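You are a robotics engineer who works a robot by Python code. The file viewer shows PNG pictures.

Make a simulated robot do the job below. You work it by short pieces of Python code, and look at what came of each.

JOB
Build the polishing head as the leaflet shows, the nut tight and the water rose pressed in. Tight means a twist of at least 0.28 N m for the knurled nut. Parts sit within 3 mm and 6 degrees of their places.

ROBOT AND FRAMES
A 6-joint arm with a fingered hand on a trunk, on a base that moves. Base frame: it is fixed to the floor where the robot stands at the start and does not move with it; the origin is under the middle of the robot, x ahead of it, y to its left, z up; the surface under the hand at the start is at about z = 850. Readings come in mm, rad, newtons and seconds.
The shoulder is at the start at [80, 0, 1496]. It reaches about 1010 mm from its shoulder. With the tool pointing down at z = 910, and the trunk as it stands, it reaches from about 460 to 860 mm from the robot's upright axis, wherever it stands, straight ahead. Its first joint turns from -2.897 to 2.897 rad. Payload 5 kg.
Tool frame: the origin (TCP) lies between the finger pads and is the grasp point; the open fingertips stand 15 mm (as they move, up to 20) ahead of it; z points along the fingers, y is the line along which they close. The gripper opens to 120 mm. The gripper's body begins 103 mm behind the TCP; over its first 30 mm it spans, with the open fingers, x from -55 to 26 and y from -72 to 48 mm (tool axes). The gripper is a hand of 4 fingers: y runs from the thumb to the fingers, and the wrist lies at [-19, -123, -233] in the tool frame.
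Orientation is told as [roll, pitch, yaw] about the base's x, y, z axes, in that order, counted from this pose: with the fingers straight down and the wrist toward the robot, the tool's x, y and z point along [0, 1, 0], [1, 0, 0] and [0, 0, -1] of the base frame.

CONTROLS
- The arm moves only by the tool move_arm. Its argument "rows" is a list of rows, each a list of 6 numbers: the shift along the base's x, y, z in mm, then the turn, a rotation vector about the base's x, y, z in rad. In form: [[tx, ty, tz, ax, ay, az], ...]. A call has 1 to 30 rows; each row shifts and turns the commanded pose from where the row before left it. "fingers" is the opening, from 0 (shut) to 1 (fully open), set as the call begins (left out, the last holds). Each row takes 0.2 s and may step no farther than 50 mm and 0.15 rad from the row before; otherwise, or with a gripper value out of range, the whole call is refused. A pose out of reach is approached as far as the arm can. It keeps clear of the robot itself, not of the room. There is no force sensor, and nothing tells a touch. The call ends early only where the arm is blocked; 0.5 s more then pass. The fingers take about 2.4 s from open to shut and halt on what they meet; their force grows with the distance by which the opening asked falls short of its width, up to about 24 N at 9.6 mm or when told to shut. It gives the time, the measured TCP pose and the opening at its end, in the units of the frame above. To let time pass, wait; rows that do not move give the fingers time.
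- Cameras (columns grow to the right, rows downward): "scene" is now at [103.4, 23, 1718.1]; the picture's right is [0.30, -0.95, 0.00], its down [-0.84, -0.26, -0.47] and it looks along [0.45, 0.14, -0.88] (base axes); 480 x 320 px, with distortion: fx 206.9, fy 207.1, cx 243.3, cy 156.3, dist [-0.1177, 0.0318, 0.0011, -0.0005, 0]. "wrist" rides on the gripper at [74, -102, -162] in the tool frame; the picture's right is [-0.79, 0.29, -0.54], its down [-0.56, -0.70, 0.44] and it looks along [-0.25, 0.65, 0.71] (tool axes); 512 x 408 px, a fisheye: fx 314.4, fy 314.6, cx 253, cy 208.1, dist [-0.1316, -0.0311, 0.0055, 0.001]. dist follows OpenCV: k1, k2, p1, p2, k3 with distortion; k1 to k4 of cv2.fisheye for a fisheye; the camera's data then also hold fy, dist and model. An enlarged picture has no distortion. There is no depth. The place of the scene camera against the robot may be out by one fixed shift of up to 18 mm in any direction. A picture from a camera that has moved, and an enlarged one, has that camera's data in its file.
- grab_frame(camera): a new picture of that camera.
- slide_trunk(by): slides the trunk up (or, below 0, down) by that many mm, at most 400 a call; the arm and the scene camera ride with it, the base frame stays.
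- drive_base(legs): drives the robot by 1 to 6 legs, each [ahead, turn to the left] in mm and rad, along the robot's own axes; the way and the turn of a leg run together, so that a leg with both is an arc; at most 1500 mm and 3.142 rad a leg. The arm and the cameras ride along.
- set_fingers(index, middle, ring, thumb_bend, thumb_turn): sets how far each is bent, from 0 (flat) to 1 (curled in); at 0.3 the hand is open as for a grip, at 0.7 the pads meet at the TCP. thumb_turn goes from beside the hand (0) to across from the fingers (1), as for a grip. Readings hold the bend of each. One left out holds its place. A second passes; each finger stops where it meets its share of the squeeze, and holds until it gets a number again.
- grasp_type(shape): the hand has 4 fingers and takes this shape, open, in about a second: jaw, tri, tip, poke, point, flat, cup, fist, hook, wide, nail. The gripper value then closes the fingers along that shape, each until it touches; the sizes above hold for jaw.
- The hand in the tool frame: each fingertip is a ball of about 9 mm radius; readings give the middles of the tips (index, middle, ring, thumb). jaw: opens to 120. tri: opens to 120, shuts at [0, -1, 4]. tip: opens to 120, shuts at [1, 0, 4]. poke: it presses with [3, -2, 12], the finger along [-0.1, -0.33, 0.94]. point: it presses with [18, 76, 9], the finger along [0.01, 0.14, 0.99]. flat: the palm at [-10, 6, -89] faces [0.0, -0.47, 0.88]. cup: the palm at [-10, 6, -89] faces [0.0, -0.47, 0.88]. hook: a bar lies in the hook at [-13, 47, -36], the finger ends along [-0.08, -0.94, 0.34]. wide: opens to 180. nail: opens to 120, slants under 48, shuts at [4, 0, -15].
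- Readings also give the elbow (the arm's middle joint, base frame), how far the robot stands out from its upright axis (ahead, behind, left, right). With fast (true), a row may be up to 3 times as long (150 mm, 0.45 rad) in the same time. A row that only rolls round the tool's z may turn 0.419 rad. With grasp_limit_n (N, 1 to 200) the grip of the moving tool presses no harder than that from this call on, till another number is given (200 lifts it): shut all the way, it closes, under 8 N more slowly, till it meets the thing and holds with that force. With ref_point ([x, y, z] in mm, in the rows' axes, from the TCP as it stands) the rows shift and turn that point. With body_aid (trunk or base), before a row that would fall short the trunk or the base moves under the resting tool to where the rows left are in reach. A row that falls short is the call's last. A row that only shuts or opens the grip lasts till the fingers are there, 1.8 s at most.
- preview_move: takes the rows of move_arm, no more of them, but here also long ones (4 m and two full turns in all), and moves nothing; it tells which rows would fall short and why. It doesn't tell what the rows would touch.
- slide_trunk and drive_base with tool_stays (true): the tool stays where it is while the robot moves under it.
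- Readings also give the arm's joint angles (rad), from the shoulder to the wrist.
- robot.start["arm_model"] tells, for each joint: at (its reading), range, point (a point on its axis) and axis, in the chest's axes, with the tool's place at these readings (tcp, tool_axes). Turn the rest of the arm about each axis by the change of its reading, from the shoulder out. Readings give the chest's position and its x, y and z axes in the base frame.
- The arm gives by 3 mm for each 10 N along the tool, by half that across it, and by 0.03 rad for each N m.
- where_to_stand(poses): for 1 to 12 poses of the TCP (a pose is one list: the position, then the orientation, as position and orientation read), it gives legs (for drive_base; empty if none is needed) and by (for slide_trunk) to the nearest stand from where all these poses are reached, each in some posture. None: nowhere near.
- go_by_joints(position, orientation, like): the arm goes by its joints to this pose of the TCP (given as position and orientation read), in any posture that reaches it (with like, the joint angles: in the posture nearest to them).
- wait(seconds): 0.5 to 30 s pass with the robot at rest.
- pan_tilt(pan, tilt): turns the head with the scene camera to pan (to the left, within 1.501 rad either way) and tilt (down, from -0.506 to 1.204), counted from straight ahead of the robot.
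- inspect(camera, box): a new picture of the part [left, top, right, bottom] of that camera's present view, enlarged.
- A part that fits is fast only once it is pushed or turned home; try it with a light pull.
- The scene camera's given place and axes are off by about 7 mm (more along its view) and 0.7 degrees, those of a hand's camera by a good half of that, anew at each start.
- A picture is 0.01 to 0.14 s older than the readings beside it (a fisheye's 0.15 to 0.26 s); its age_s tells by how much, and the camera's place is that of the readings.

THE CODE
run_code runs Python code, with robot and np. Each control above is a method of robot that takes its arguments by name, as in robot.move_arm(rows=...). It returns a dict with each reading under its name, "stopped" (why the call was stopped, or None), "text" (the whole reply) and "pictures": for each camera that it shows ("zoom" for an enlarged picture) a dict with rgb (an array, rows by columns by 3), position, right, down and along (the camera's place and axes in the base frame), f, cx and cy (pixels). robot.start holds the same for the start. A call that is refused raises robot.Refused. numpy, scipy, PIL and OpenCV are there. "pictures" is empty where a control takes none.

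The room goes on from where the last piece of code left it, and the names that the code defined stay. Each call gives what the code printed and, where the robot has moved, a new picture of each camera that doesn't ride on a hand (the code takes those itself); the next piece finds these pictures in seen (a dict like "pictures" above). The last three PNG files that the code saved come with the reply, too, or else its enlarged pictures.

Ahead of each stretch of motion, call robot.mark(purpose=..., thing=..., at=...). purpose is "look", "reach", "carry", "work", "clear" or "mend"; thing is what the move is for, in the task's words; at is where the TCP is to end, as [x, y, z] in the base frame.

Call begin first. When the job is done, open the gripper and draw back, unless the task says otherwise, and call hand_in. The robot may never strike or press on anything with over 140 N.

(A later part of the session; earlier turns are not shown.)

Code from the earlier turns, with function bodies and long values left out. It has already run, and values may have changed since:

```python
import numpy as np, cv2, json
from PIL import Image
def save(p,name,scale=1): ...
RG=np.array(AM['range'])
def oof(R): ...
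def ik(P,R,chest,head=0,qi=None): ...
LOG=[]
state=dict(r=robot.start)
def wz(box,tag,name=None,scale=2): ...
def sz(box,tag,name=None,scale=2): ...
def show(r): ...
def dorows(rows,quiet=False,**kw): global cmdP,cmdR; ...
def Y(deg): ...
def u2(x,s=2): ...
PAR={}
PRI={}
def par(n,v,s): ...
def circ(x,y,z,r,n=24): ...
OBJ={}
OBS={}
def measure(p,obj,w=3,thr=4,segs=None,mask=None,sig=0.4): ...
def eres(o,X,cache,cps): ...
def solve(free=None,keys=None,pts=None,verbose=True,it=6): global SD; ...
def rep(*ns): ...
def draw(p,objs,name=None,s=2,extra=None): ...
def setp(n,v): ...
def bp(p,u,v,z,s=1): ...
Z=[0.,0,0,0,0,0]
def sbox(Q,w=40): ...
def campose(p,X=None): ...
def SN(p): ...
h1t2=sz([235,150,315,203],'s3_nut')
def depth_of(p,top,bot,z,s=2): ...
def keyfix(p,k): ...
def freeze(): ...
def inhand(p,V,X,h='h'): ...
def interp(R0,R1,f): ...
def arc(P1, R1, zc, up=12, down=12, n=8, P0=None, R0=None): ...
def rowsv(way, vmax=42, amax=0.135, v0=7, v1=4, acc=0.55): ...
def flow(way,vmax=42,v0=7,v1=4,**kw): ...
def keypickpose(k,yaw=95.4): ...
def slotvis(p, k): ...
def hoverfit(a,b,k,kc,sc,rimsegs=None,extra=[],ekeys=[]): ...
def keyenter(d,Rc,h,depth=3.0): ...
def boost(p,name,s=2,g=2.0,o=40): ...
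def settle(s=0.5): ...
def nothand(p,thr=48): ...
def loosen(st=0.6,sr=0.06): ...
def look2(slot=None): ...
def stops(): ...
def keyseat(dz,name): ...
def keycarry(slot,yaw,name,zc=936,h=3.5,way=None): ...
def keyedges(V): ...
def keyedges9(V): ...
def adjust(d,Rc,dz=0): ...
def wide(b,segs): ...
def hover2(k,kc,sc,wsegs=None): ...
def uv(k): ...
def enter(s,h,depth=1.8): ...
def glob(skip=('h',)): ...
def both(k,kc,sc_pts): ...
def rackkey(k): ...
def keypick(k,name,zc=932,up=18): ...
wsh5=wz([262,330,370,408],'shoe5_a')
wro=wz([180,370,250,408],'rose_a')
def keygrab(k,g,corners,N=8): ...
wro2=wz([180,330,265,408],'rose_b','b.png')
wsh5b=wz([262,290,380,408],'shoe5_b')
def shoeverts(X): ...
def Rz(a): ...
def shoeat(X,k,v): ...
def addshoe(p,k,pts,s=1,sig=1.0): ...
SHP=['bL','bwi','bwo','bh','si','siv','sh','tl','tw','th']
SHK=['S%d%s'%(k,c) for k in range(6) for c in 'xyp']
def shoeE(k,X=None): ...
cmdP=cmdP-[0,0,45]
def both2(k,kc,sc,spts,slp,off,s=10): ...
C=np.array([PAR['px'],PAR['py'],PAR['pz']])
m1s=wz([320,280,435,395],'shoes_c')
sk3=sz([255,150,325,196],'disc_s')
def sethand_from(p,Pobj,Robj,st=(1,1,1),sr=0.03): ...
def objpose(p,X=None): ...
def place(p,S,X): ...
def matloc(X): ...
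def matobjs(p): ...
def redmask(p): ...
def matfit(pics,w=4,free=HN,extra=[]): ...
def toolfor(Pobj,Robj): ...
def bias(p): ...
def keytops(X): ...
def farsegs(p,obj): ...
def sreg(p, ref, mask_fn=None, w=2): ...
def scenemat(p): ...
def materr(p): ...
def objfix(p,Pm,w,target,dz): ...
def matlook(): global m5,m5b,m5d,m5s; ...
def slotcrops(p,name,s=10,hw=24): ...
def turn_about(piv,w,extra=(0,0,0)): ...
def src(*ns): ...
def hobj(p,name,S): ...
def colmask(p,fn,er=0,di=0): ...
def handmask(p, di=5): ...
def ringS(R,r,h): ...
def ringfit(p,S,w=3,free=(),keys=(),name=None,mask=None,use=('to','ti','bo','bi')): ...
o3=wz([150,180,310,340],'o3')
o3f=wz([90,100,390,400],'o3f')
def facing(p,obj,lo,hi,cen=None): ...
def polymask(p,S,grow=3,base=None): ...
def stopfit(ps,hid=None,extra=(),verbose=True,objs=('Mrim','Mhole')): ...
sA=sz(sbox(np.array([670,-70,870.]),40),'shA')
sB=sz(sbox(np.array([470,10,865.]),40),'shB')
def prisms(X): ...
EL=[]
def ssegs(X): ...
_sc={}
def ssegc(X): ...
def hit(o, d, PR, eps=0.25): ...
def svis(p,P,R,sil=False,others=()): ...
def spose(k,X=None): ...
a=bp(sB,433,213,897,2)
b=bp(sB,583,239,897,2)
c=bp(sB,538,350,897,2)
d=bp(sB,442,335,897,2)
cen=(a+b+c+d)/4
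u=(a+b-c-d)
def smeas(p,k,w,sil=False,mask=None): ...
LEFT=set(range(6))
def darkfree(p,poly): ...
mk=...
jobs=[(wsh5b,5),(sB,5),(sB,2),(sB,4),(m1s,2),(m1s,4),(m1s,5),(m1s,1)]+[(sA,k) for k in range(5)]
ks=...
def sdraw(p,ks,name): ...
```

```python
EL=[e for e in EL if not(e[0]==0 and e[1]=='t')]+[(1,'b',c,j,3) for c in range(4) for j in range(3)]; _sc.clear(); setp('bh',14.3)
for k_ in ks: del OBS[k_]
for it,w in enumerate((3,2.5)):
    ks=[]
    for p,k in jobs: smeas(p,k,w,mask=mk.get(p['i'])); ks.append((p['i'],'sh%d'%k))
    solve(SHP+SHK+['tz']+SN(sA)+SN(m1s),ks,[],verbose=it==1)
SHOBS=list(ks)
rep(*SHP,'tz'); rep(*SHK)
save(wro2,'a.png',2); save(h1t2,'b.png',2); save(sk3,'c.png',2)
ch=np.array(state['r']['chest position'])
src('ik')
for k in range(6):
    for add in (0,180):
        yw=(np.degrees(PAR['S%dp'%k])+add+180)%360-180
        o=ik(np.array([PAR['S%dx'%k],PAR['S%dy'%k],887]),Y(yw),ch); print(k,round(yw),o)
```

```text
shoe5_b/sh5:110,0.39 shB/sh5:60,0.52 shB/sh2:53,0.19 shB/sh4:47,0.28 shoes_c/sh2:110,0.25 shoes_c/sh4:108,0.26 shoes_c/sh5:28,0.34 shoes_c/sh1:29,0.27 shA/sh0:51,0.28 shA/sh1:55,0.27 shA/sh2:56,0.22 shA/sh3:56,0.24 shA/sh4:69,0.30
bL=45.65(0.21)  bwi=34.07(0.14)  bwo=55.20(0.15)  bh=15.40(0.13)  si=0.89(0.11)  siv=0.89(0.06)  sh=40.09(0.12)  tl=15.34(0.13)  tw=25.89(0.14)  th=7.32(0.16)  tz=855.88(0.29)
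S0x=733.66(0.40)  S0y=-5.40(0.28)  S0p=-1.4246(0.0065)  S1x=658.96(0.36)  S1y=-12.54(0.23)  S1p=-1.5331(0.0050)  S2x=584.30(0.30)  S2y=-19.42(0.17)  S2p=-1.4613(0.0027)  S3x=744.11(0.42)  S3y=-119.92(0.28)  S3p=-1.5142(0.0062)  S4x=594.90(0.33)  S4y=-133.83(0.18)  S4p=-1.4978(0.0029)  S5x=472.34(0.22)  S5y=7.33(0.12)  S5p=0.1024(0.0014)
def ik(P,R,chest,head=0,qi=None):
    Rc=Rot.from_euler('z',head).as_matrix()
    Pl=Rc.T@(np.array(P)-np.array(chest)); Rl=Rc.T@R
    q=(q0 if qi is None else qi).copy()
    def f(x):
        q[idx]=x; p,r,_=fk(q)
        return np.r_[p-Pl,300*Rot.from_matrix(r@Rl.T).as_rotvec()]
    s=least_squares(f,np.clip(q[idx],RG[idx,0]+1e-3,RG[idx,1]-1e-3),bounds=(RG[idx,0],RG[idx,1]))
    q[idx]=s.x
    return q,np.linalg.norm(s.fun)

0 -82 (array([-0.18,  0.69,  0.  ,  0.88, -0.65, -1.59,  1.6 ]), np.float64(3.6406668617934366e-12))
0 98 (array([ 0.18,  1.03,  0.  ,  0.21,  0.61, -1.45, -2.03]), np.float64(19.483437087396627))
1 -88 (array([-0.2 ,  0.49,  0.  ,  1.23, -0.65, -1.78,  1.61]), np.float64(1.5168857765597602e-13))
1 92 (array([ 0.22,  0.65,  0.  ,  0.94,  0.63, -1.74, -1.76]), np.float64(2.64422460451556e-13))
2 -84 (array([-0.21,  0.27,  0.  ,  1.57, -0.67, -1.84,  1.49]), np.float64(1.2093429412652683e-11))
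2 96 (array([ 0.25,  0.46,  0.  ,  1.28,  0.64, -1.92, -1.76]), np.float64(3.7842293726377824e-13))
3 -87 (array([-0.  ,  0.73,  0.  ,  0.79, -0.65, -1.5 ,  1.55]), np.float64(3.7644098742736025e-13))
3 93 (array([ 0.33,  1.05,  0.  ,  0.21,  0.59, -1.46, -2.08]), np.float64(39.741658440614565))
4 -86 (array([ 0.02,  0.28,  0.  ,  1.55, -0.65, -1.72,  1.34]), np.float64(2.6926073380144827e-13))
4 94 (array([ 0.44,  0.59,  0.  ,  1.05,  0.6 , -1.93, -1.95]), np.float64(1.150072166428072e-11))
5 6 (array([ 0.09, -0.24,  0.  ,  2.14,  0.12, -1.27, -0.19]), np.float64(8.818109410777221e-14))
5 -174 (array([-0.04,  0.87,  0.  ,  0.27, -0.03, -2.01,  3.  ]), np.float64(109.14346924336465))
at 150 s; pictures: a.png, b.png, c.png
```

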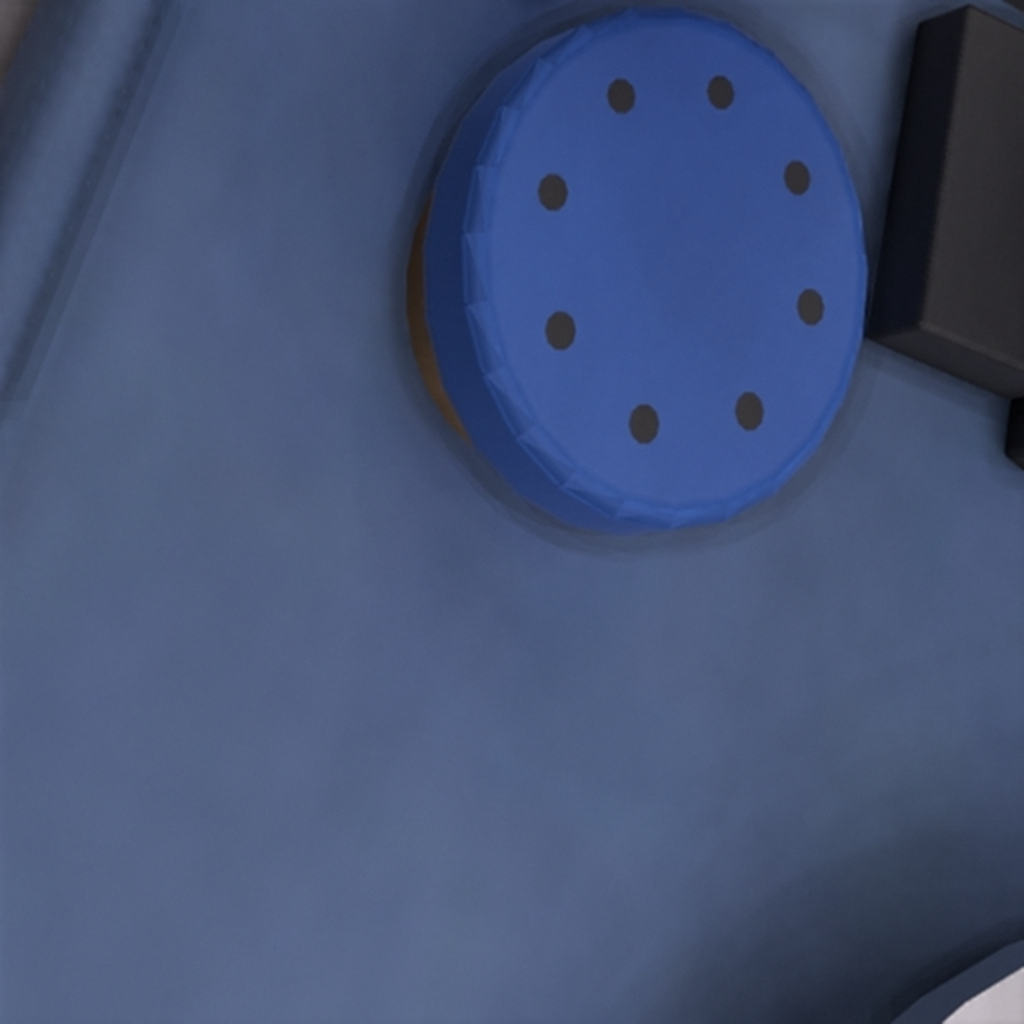

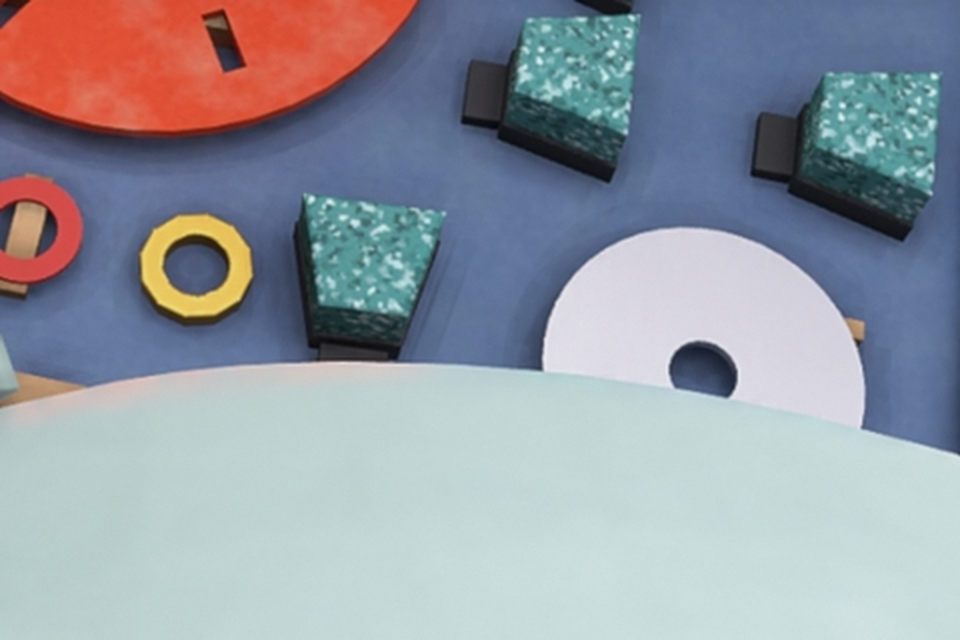

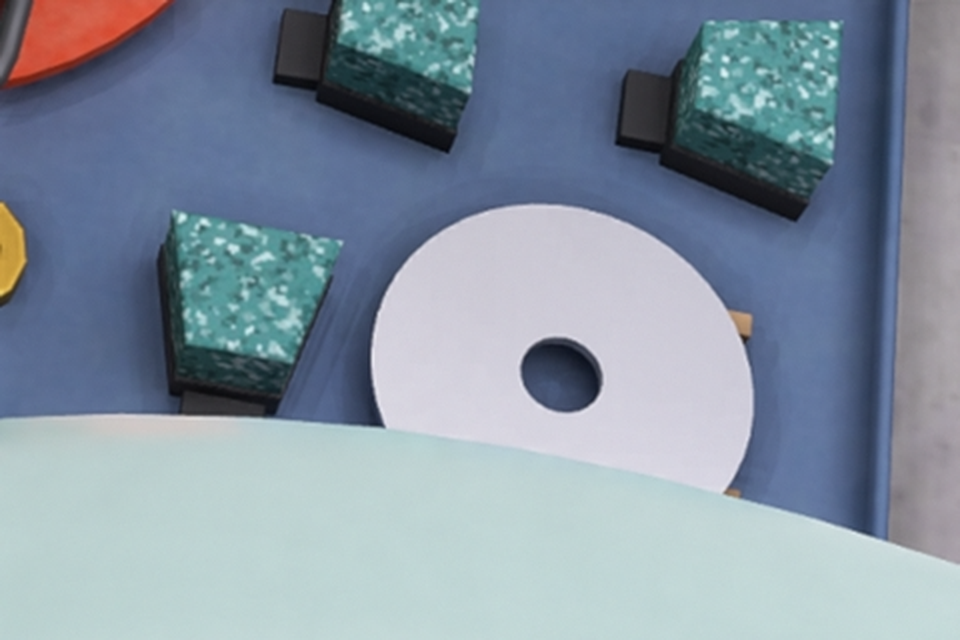

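```python
save(wro,'a.png',2); save(LOG[96],'b.png',2); save(LOG[111],'c.png',2)
print(wro['t'],wro2['t'],h1t2['t'],sk3['t'],RG)
```

```text
72.1 87.5 10.6 109.8 [[-2.86  2.86]
 [-1.15  2.16]
 [ 0.    0.  ]
 [ 0.03  2.57]
 [-2.86  2.86]
 [-2.01  2.01]
 [-3.    3.  ]]
at 150 s; pictures: a.png, b.png, c.png
```

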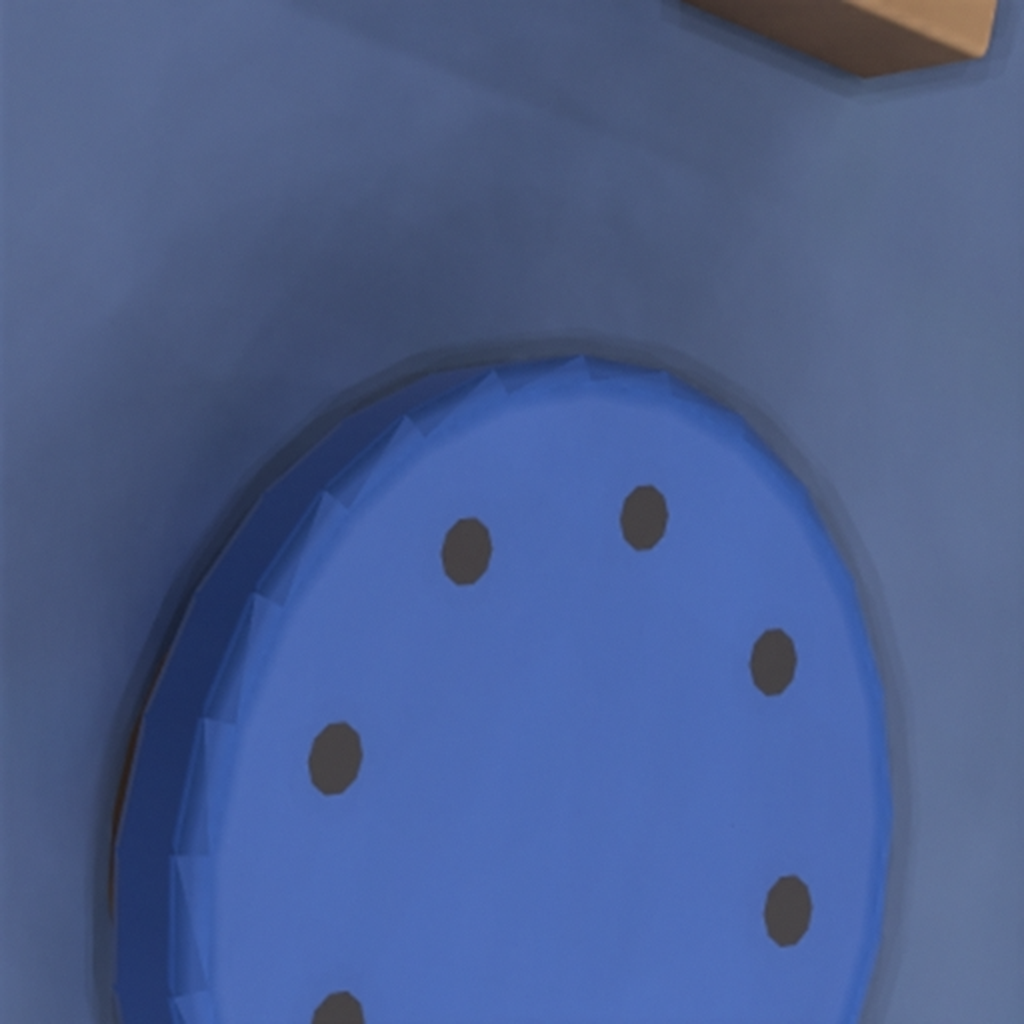

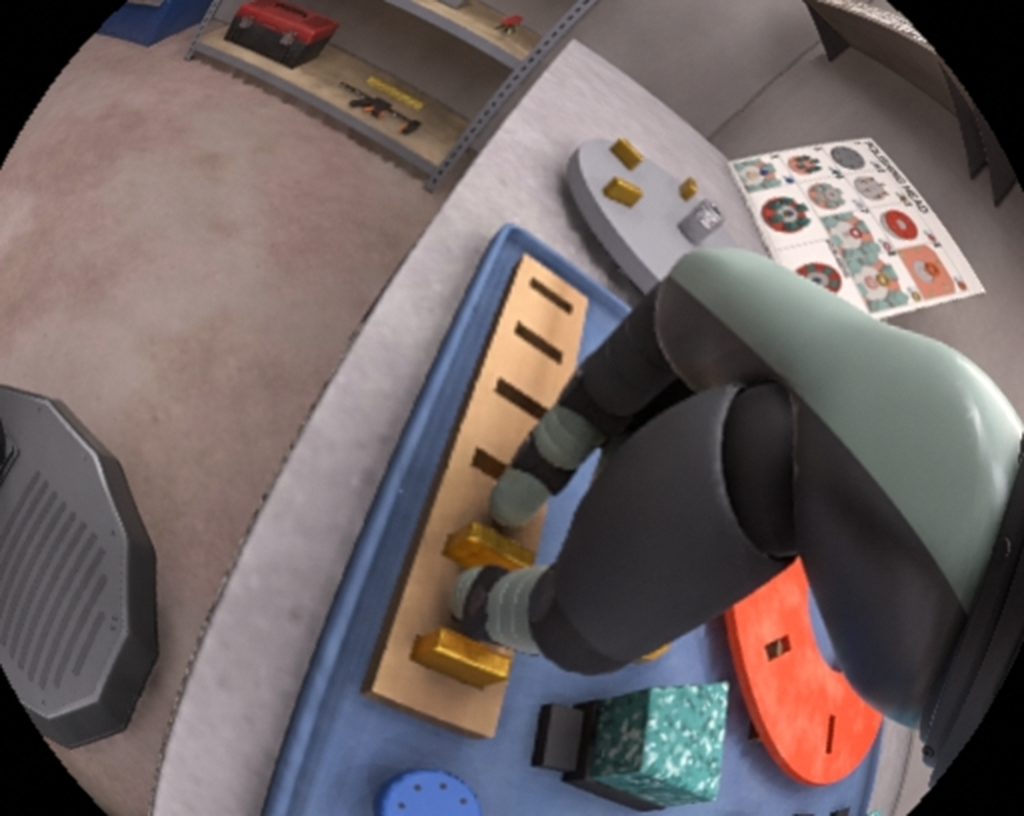

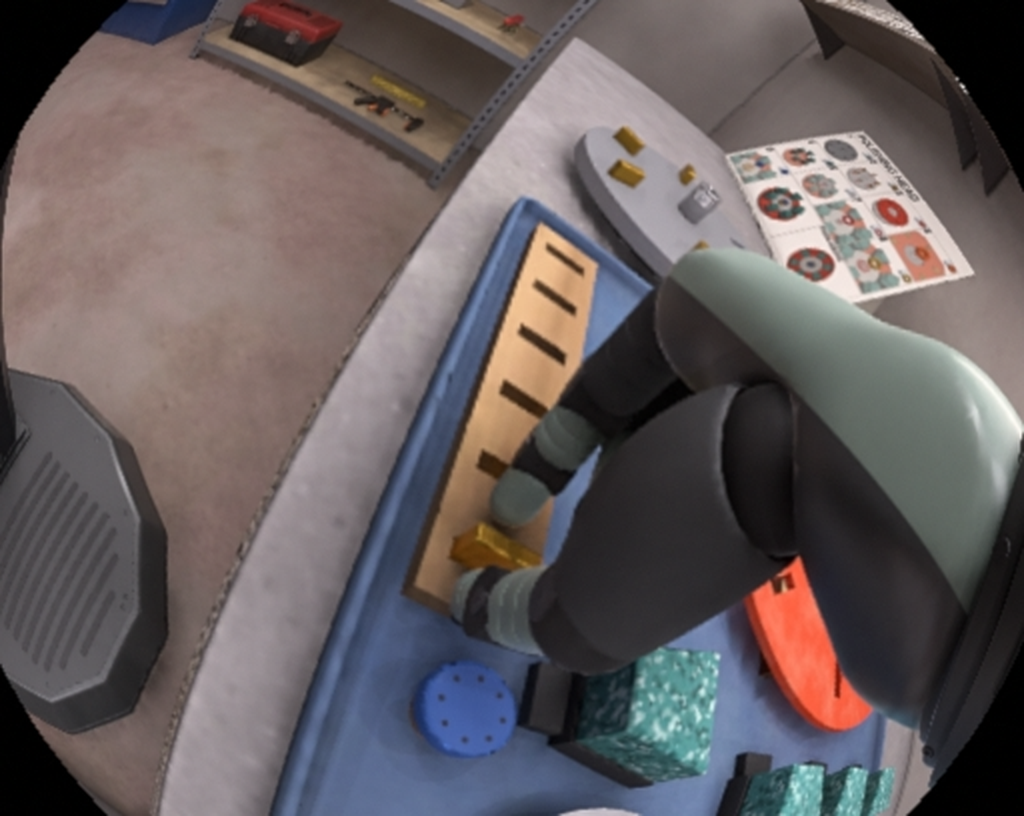

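```python
par('Rx',405,10);par('Ry',-20,10);par('Rz',878,10);par('Rr',11,3);par('Rp',0,2)
def hole(X,j): a=X['Rp']-j*np.pi/4; return np.array([X['Rx']+X['Rr']*np.cos(a),X['Ry']+X['Rr']*np.sin(a),X['Rz']])
h2=[(621,96),(720,92),(797,177),(810,307),(749,411),(644,424),(560,330),(552,192)]; h1={0:(467,551),1:(644,517),2:(773,662),3:(788,911),7:(335,758)}
q0_=bp(wro2,*h2[0],878,2); cen=np.mean([bp(wro2,*h,878,2) for h in h2],0); setp('Rp',np.arctan2(*(q0_-cen)[1::-1]))
RPTS=[(wro2,lambda X,j=j:hole(X,j),u2(h,2),0.5) for j,h in enumerate(h2)]+[(wro,lambda X,j=j:hole(X,j),u2(h,2),0.7) for j,h in h1.items()]
solve(['Rx','Ry','Rz','Rr','Rp'],[],RPTS); rep('Rx','Ry','Rz','Rr','Rp')
draw(wro2,[circ(PAR['Rx'],PAR['Ry'],PAR['Rz']-1,17,48),circ(PAR['Rx'],PAR['Ry'],PAR['Rz']-8,17,48),circ(PAR['Rx'],PAR['Ry'],856,12,48)],'a.png',2)
GZ=27+4.5   # TCP height over the shoe's underside
def pickpose(k,flip):
    P,R=spose(k); yw=np.degrees(PAR['S%dp'%k])+(180 if flip else 0); yw=(yw+180)%360-180
    return P+[0,0,GZ]+0.5*Y(yw)[:,1],Y(yw)
def keypose(j,X=None):
    X=PAR if X is None else X; a=X['pphi']+j*np.pi/3; u=np.array([np.cos(a),np.sin(a),0]); v=np.array([-u[1],u[0],0])
    return np.array([X['px'],X['py'],X['pz']+X['mt']])+(X['rs']+X['K%du'%j])*u+X['K%dv'%j]*v,Rz(a)
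PLAN=[(5,False,1),(4,True,4),(2,True,3),(1,True,2),(3,False,5),(0,False,0)]
for k,f,j in PLAN:
    P,R=pickpose(k,f); Q,Rk=keypose(j); yw=(np.degrees(PAR['pphi'])+60*j+(180 if f else 0)+180)%360-180
    for nm,PP,RR in (('pick',P,R),('pick+45',P+[0,0,45],R),('put',Q+[0,0,GZ],Y(yw)),('put+55',Q+[0,0,GZ+55],Y(yw))):
        q,e=ik(PP,RR,ch); print(k,j,nm,np.round(PP),round(np.degrees(oof(RR)[2])),q,round(e,1))
```

```text
pts [[0.4, -0.3], [0.8, 0.0], [0.5, 0.3], [0.7, 0.2], [0.4, 0.4], [0.1, 0.1], [0.2, 0.3], [0.5, -0.1], [-0.8, -0.1], [-0.8, 0.3], [-1.0, -0.1], [-1.4, -0.7], [-0.4, -0.5]]
Rx=407.50(0.07)  Ry=-18.57(0.04)  Rz=877.65(0.13)  Rr=10.83(0.02)  Rp=2.45(0.00)
5 1 pick [473.   7. 887.] 6 [ 0.09 -0.24  0.    2.14  0.12 -1.27 -0.19] 0.0
5 1 pick+45 [473.   7. 932.] 6 [ 0.09 -0.21  0.    2.25  0.12 -1.41 -0.17] 0.0
5 1 put [452. 511. 917.] 95 [-0.77  0.48  0.    1.33  0.5  -1.39 -0.88] 0.0
5 1 put+55 [452. 511. 972.] 95 [-0.77  0.51  0.    1.45  0.49 -1.52 -0.81] 0.0
4 4 pick [ 595. -133.  887.] 94 [ 0.44  0.59  0.    1.05  0.6  -1.93 -1.95] 0.0
4 4 pick+45 [ 595. -133.  932.] 94 [ 0.44  0.6   0.    1.15  0.63 -2.01 -1.87] 8.6
4 4 put [467. 342. 917.] 95 [-0.49  0.26  0.    1.67  0.59 -1.63 -1.05] 0.0
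4 4 put+55 [467. 342. 972.] 95 [-0.49  0.3   0.    1.78  0.6  -1.76 -0.96] 0.0
2 3 pick [584. -19. 887.] 96 [ 0.25  0.46  0.    1.28  0.64 -1.92 -1.76] 0.0
2 3 pick+45 [584. -19. 932.] 96 [ 0.25  0.47  0.    1.39  0.67 -2.01 -1.68] 3.4
2 3 put [390. 377. 917.] 35 [-0.92  0.    0.    2.   -0.18 -1.38  0.28] 0.0
2 3 put+55 [390. 377. 972.] 35 [-0.92  0.06  0.    2.11 -0.18 -1.54  0.25] 0.0
1 2 pick [659. -12. 887.] 92 [ 0.22  0.65  0.    0.94  0.63 -1.74 -1.76] 0.0
1 2 pick+45 [659. -12. 932.] 92 [ 0.22  0.65  0.    1.08  0.65 -1.85 -1.68] 0.0
1 2 put [382. 462. 917.] -25 [-1.22  0.39  0.    1.47 -0.67 -1.85  1.45] 0.0
1 2 put+55 [382. 462. 972.] -25 [-1.22  0.43  0.    1.58 -0.71 -1.96  1.35] 0.0
3 5 pick [ 744. -120.  887.] -87 [-0.    0.73  0.    0.8  -0.65 -1.5   1.55] 0.0
3 5 pick+45 [ 744. -120.  932.] -87 [-0.    0.72  0.    0.96 -0.65 -1.62  1.47] 0.0
3 5 put [537. 391. 917.] -25 [-0.9   0.43  0.    1.41 -0.63 -1.65  1.22] 0.0
3 5 put+55 [537. 391. 972.] -25 [-0.9   0.46  0.    1.52 -0.64 -1.76  1.13] 0.0
0 0 pick [734.  -6. 887.] -82 [-0.18  0.69  0.    0.88 -0.65 -1.59  1.6 ] 0.0
0 0 pick+45 [734.  -6. 932.] -82 [-0.18  0.68  0.    1.03 -0.65 -1.7   1.52] 0.0
0 0 put [529. 475. 917.] 35 [-0.82  0.4   0.    1.46 -0.13 -1.23  0.21] 0.0
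0 0 put+55 [529. 475. 972.] 35 [-0.82  0.43  0.    1.57 -0.13 -1.37  0.19] 0.0
at 150 s; pictures: a.png
```

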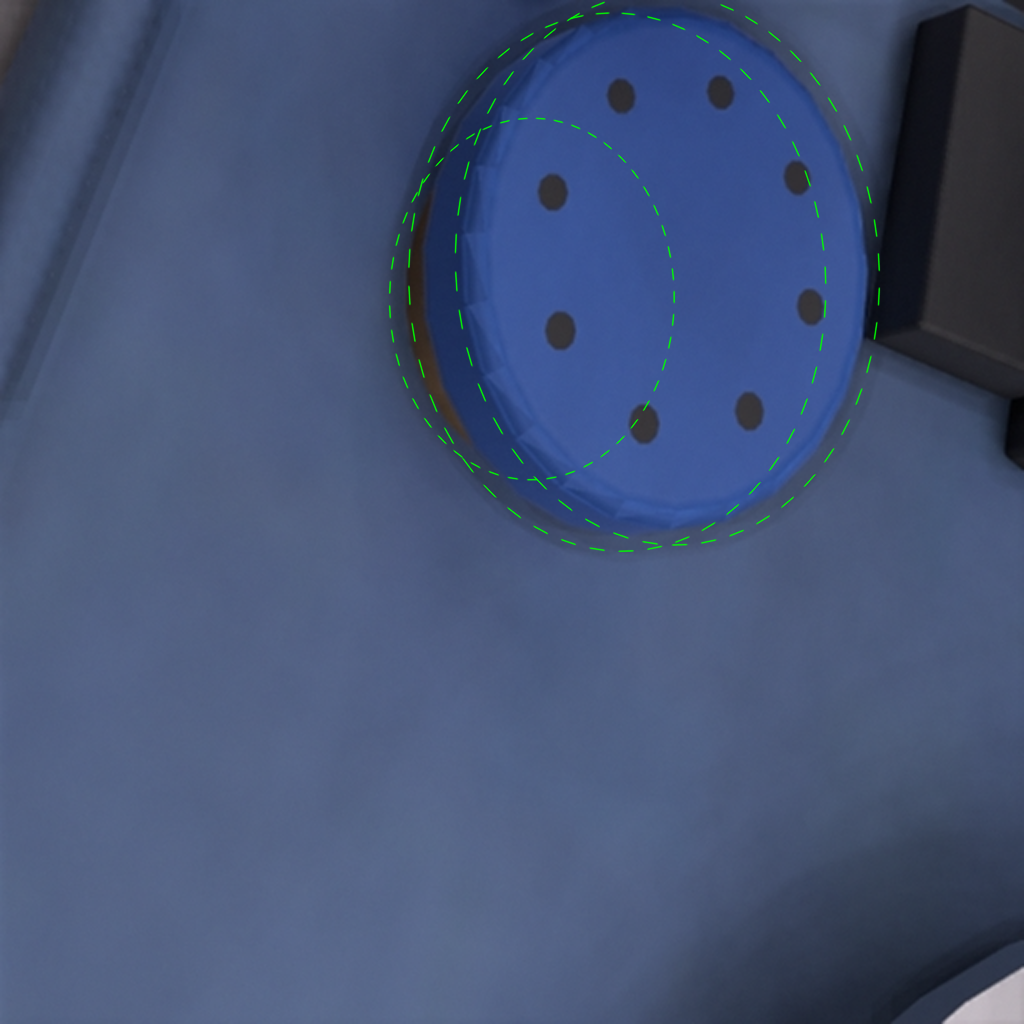

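```python
for dzt in (45,70):
  print(dzt,[ (k,np.round(ik(pickpose(k,f)[0]+[0,0,h],pickpose(k,f)[1],ch+[0,0,dzt])[0][[3,5]],2).tolist()) for k,f,j in PLAN for h in (0,55)])
robot.mark(purpose='clear',thing='orange spacer',at=[461.0,427.0,957.0])
dorows([[0,0,1.8,0,0,0],Z],fingers=0.42)
r=robot.slide_trunk(by=60); state['r']=r; cmdP=cmdP+[0,0,60]; show(r)
settle()
o7=wz([130,150,330,350],'o7'); o7f=wz([90,100,390,400],'o7f')
draw(o7,['Mhole','spo',circ(C[0],C[1],879.3+13.2,24,36)],'a.png',2); draw(o7f,['Mrim','ktops'],'b.png',2)
```

```text
45 [(5, [2.02, -1.13]), (5, [2.17, -1.3]), (4, [0.89, -1.81]), (4, [1.08, -1.95]), (2, [1.15, -1.81]), (2, [1.31, -1.94]), (1, [0.75, -1.61]), (1, [0.98, -1.77]), (3, [0.54, -1.35]), (3, [0.84, -1.53]), (0, [0.67, -1.45]), (0, [0.92, -1.61])]
70 [(5, [1.95, -1.06]), (5, [2.11, -1.22]), (4, [0.77, -1.73]), (4, [1.0, -1.89]), (2, [1.06, -1.75]), (2, [1.24, -1.89]), (1, [0.6, -1.52]), (1, [0.89, -1.7]), (3, [0.21, -1.18]), (3, [0.73, -1.46]), (0, [0.47, -1.34]), (0, [0.82, -1.55])]
t 151.0 stopped None pos [459.9, 427.4, 897.3] ori [0.004, 0.001, 0.089] gap 44.4
  cmd [461.96 426.56 897.54] [-0.    0.    0.09] err [-2.06  0.84 -0.24] [4. 1. 2.] tips [[11.7, 27.1, 4.2], [-10.8, 27.7, 4.3], [-33.1, -4.7, -77.8], [-0.4, -35.4, 3.1]] chest [-1.0, -0.1, 1450.4]
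t 152.3 stopped None pos [462.6, 427.7, 956.2] ori [0.004, 0.005, 0.089] gap 51.3
  cmd [461.96 426.56 957.54] [-0.    0.    0.09] err [ 0.64  1.14 -1.34] [4. 5. 2.] tips [[11.8, 34.5, 4.1], [-11.1, 34.8, 4.3], [-33.1, -7.8, -65.6], [0.0, -35.4, 2.7]] chest [1.0, 1.2, 1508.5]
t 152.8 stopped None pos [462.7, 427.8, 956.7] ori [0.004, 0.005, 0.089] gap 51.3
  cmd [461.96 426.56 957.54] [-0.    0.    0.09] err [ 0.74  1.24 -0.84] [4. 5. 2.] tips [[11.8, 34.5, 4.1], [-11.1, 34.8, 4.3], [-33.1, -7.8, -65.6], [0.0, -35.4, 2.7]] chest [0.9, 1.1, 1508.5]
at 153 s; pictures: scene, a.png, b.png
```

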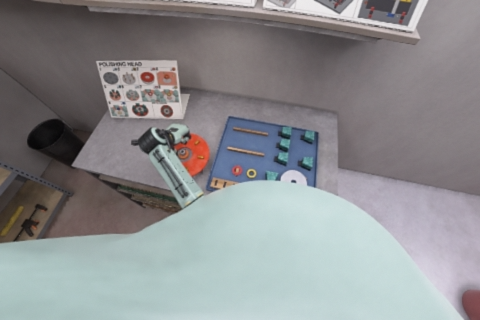

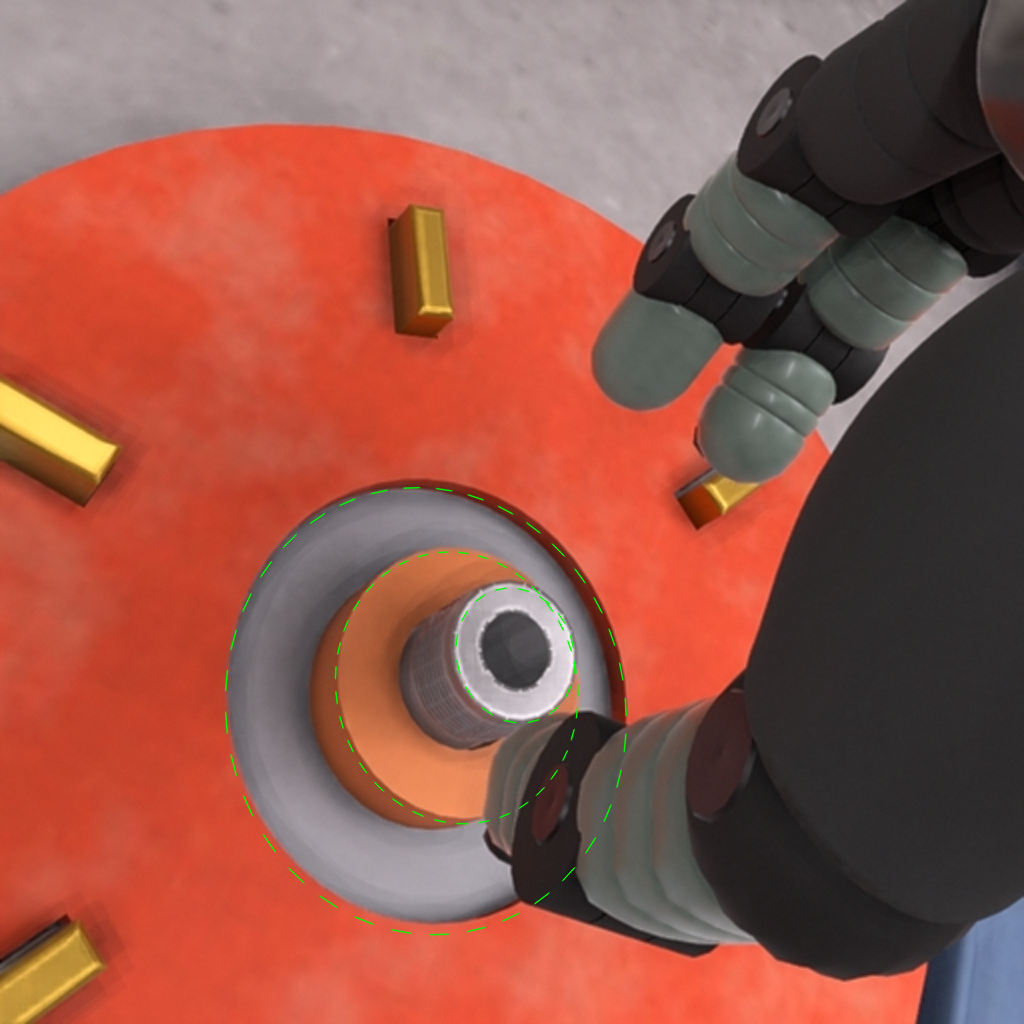

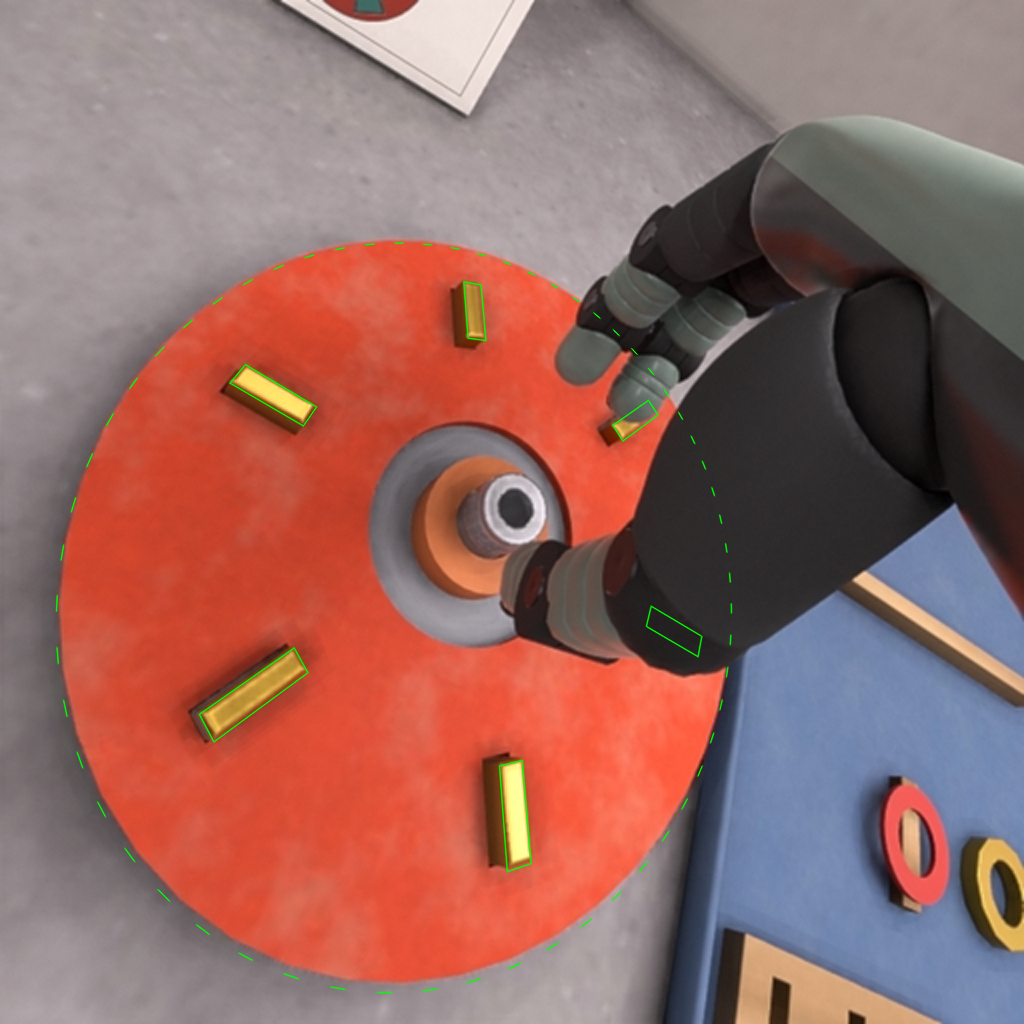

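```python
s7=sz(sbox(C+[10,0,0]),'s7')
KE=[('t',c) for c in range(4)]+[('v',c) for c in range(4)]
def keyprism(): 
    L,T=25.7/2,7.7/2; return np.array([[-L,-T],[L,-T],[L,T],[-L,T]])
def keysegs(X,bev=0.3):
    out=[]; q=keyprism()-bev*np.sign(keyprism())*0.7; h=X['kP']-X['mt']-bev*0.7
    S=np.array([[np.r_[q[c],h],np.r_[q[(c+1)%4],h]] for c in range(4)]+[[np.r_[q[c],1.0],np.r_[q[c],h]] for c in range(4)])
    for j in range(6):
        P,R=keypose(j,X); out.append(S@R.T+P)
    return np.concatenate(out)
OBJ['keys']=keysegs
def keyvis(p,js):
    cp=campose(p)[0]; out=[]
    for j in js:
        P,R=keypose(j); c=R.T@(cp-P); q=keyprism(); fr=[]
        for i in range(4):
            e=q[(i+1)%4]-q[i]; n=np.array([e[1],-e[0]]); fr.append(n@(c[:2]-q[i])>0)
        out+=[8*j+i for i in range(4) if not fr[i]]+[8*j+4+i for i in range(4) if fr[i]!=fr[i-1]]
    return out
par('Mx',460.3,2); par('My',426.2,2); par('Ox',C[0],0.7); par('Oy',C[1],0.7); par('Oh',13.2,1.5)
OBJ['Otop']=lambda X: circ(X['Ox'],X['Oy'],X['pz']+X['Oh'],X['oR'],36); OBJ['Obot']=lambda X: circ(X['Ox'],X['Oy'],X['pz'],X['oR'],36)
for j in range(6): par('K%du'%j,0,0.5); par('K%dv'%j,0,0.5)
KN=['K%d%s'%(j,n) for j in range(6) for n in 'uv']
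for k_ in [k for k in OBS if k[0] in (o3['i'],o3f['i'])]: del OBS[k_]
for it,w in enumerate((5,2.5)):
    ks=[]
    for p in (o7,o7f,s7):
        m=handmask(p) if p['cam']=='wrist' else handmask(p,8)
        sp_m=~polymask(p,np.concatenate([circ(C[0],C[1],913.6,12.3),circ(C[0],C[1],893,12.3)]),3)
        measure(p,'keys',w=min(w,3),segs=keyvis(p,range(6)),mask=m); measure(p,'Mrim',w=w,mask=m); measure(p,'Mhole',w=w,mask=m&sp_m)
        measure(p,'spi',w=min(w,3),mask=m); measure(p,'Otop',w=min(w,3),mask=m&sp_m); measure(p,'Obot',w=min(w,3),mask=m,segs=facing(p,'Obot',0.3,1))
        ks+=[(p['i'],n) for n in ('keys','Mrim','Mhole','spi','Otop','Obot')]
    solve(SN(o7)+SN(s7)+['Mx','My','Ox','Oy','Oh']+KN,ks,[],verbose=it==1)
rep(*SN(o7)); rep(*SN(s7)); rep('Mx','My','Ox','Oy','Oh'); rep(*KN)
draw(o7,['Mhole','Mrim','spi','Otop','Obot','keys'],'a.png',2); draw(o7f,['Mrim','keys'],'b.png',2); draw(s7,['Mrim','Mhole','keys','spi','Otop'],'c.png',2)
```

```text
o7/keys:22,0.14 o7/Mrim:12,0.23 o7/Mhole:30,0.29 o7/spi:12,0.70 o7/Otop:24,0.18 o7/Obot:12,0.13 o7f/keys:31,0.19 o7f/Mrim:45,0.16 o7f/Mhole:29,0.17 o7f/spi:12,0.22 o7f/Otop:23,0.17 o7f/Obot:12,0.06 s7/keys:15,0.41 s7/Mrim:28,0.18 s7/Mhole:24,0.09 s7/Otop:23,0.10 s7/Obot:13,0.20
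s152.8x=-0.65(0.08)  s152.8y=-0.53(0.08)  s152.8z=0.47(0.08)  s152.8a=0.0014(0.0010)  s152.8b=-0.0010(0.0009)  s152.8c=-0.0024(0.0013)
cs152.8x=0.22(0.40)  cs152.8y=-0.43(0.38)  cs152.8z=-0.08(0.27)  cs152.8a=-0.0001(0.0003)  cs152.8b=-0.0001(0.0003)  cs152.8c=0.0007(0.0008)
Mx=459.58(0.08)  My=426.68(0.08)  Ox=459.81(0.08)  Oy=425.95(0.08)  Oh=13.73(0.12)
K0u=0.43(0.15)  K0v=-0.30(0.15)  K1u=0.36(0.11)  K1v=0.45(0.14)  K2u=0.55(0.10)  K2v=-0.40(0.14)  K3u=0.42(0.22)  K3v=-0.07(0.18)  K4u=-0.43(0.29)  K4v=-0.47(0.19)  K5u=0.14(0.28)  K5v=-0.33(0.15)
at 153 s; pictures: a.png, b.png, c.png
```

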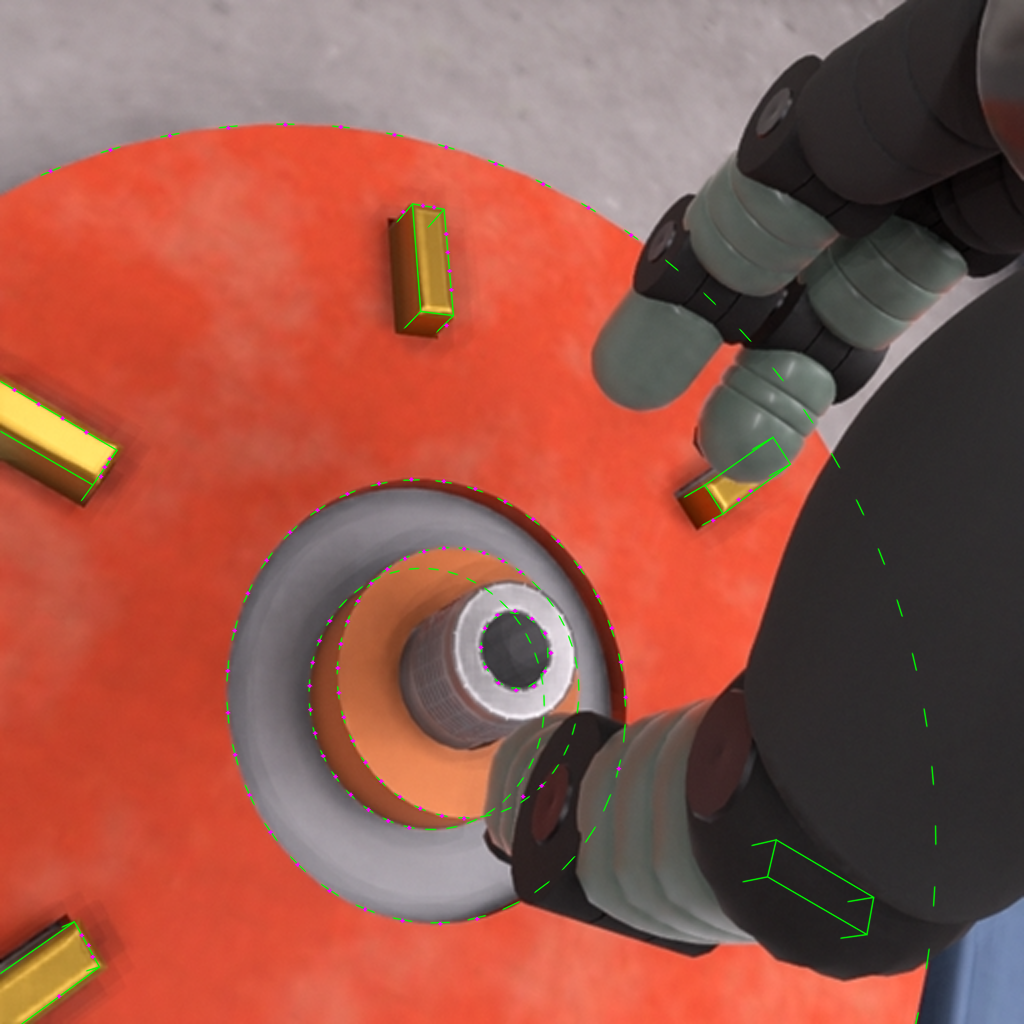

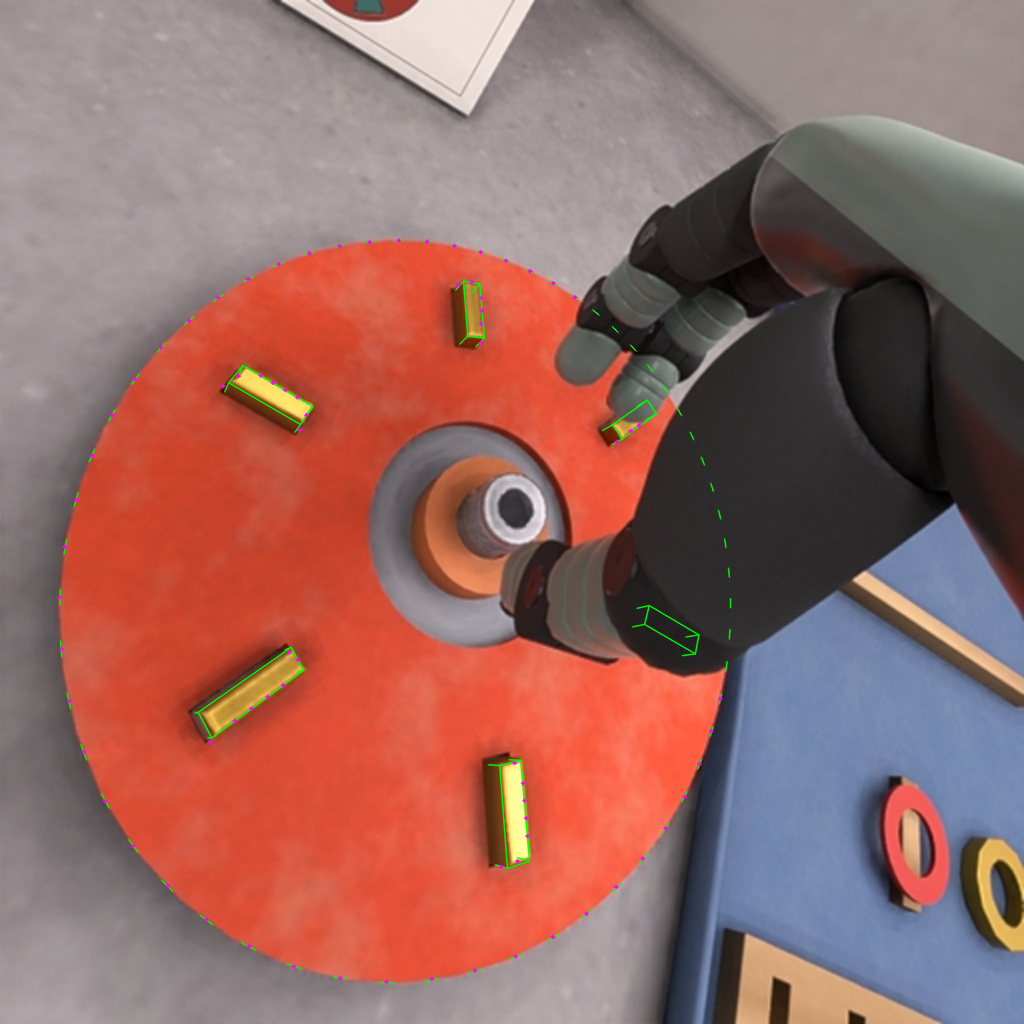

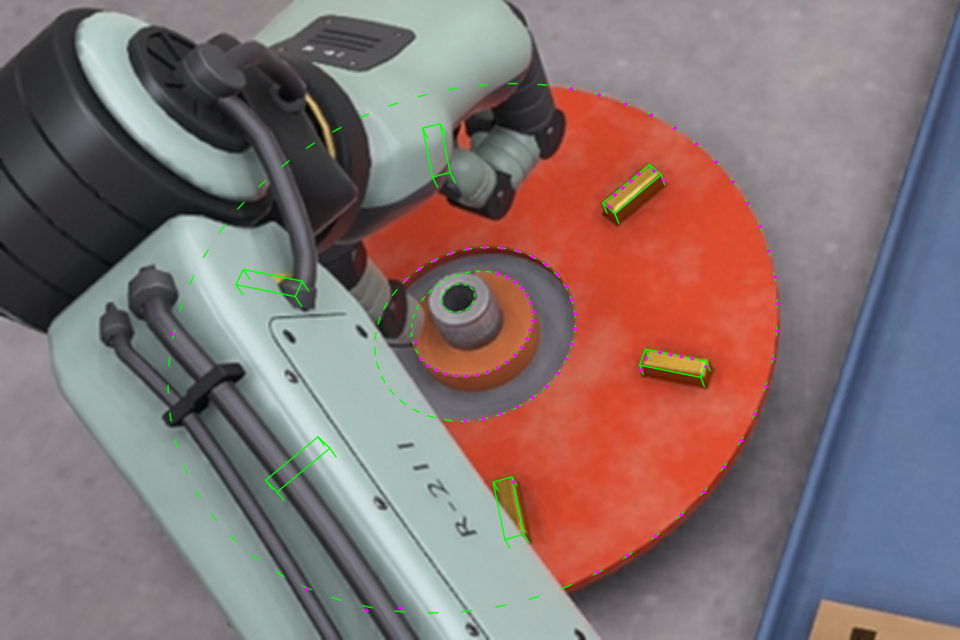

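```python
REFOBS=list(ks)
for k_ in SHOBS:
    if k_ in OBS: del OBS[k_]
def scene_shoes(ks_,name=None):
    out=[]
    for k in ks_:
        P,R=spose(k); p=sz(sbox(P+[0,0,20],40),'shoe%d_s'%k); old=np.array([PAR['S%d%s'%(k,n)] for n in 'xyp'])
        n=smeas(p,k,4); o=OBS[(p['i'],'sh%d'%k)]; e=np.abs(eres(o,PAR,{},{})); print('shoe',k,'n',n,'median px',np.median(e).round(2),'within 1.5px',np.mean(e<1.5).round(2))
        if name: sdraw(p,[k],name)
        del OBS[(p['i'],'sh%d'%k)]
def fingermask(p,di=5):
    # keeps the shoe (teal, black), drops the hand: uses a mask of the hand stored for this box
    return None
scene_shoes([5],'b.png')
P,R=pickpose(5,False)
robot.mark(purpose='reach',thing='shoe',at=[float(v) for v in P])
way=arc(P+[-1.0,-0.5,0],R,950,up=0,down=30)
flow(way,fingers=0.55); settle()
g1=wz([130,150,330,350],'shoe_pre'); sdraw(g1,[5],'a.png')
```

```text
shoe 5 n 45 median px 1.08 within 1.5px 0.69
t 156.1 stopped None pos [474.1, 7.7, 888.2] ori [0.0, 0.001, 0.101] gap 64.3
  cmd [471.84   6.88 887.38] [0.  0.  0.1] err [2.26 0.82 0.82] [-0.  1. -1.] tips [[10.7, 42.5, 5.4], [-11.2, 41.6, 3.4], [-32.4, -7.4, -65.2], [0.0, -42.5, 2.8]] chest [0.9, 0.9, 1508.5]
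t 156.6 stopped None pos [474.1, 7.6, 888.7] ori [0.0, 0.001, 0.101] gap 64.3
  cmd [471.84   6.88 887.38] [0.  0.  0.1] err [2.26 0.72 1.32] [-0.  1. -1.] tips [[10.7, 42.5, 5.4], [-11.2, 41.6, 3.4], [-32.4, -7.4, -65.2], [0.0, -42.5, 2.8]] chest [0.9, 0.9, 1508.5]
at 157 s; pictures: scene, b.png, a.png
```

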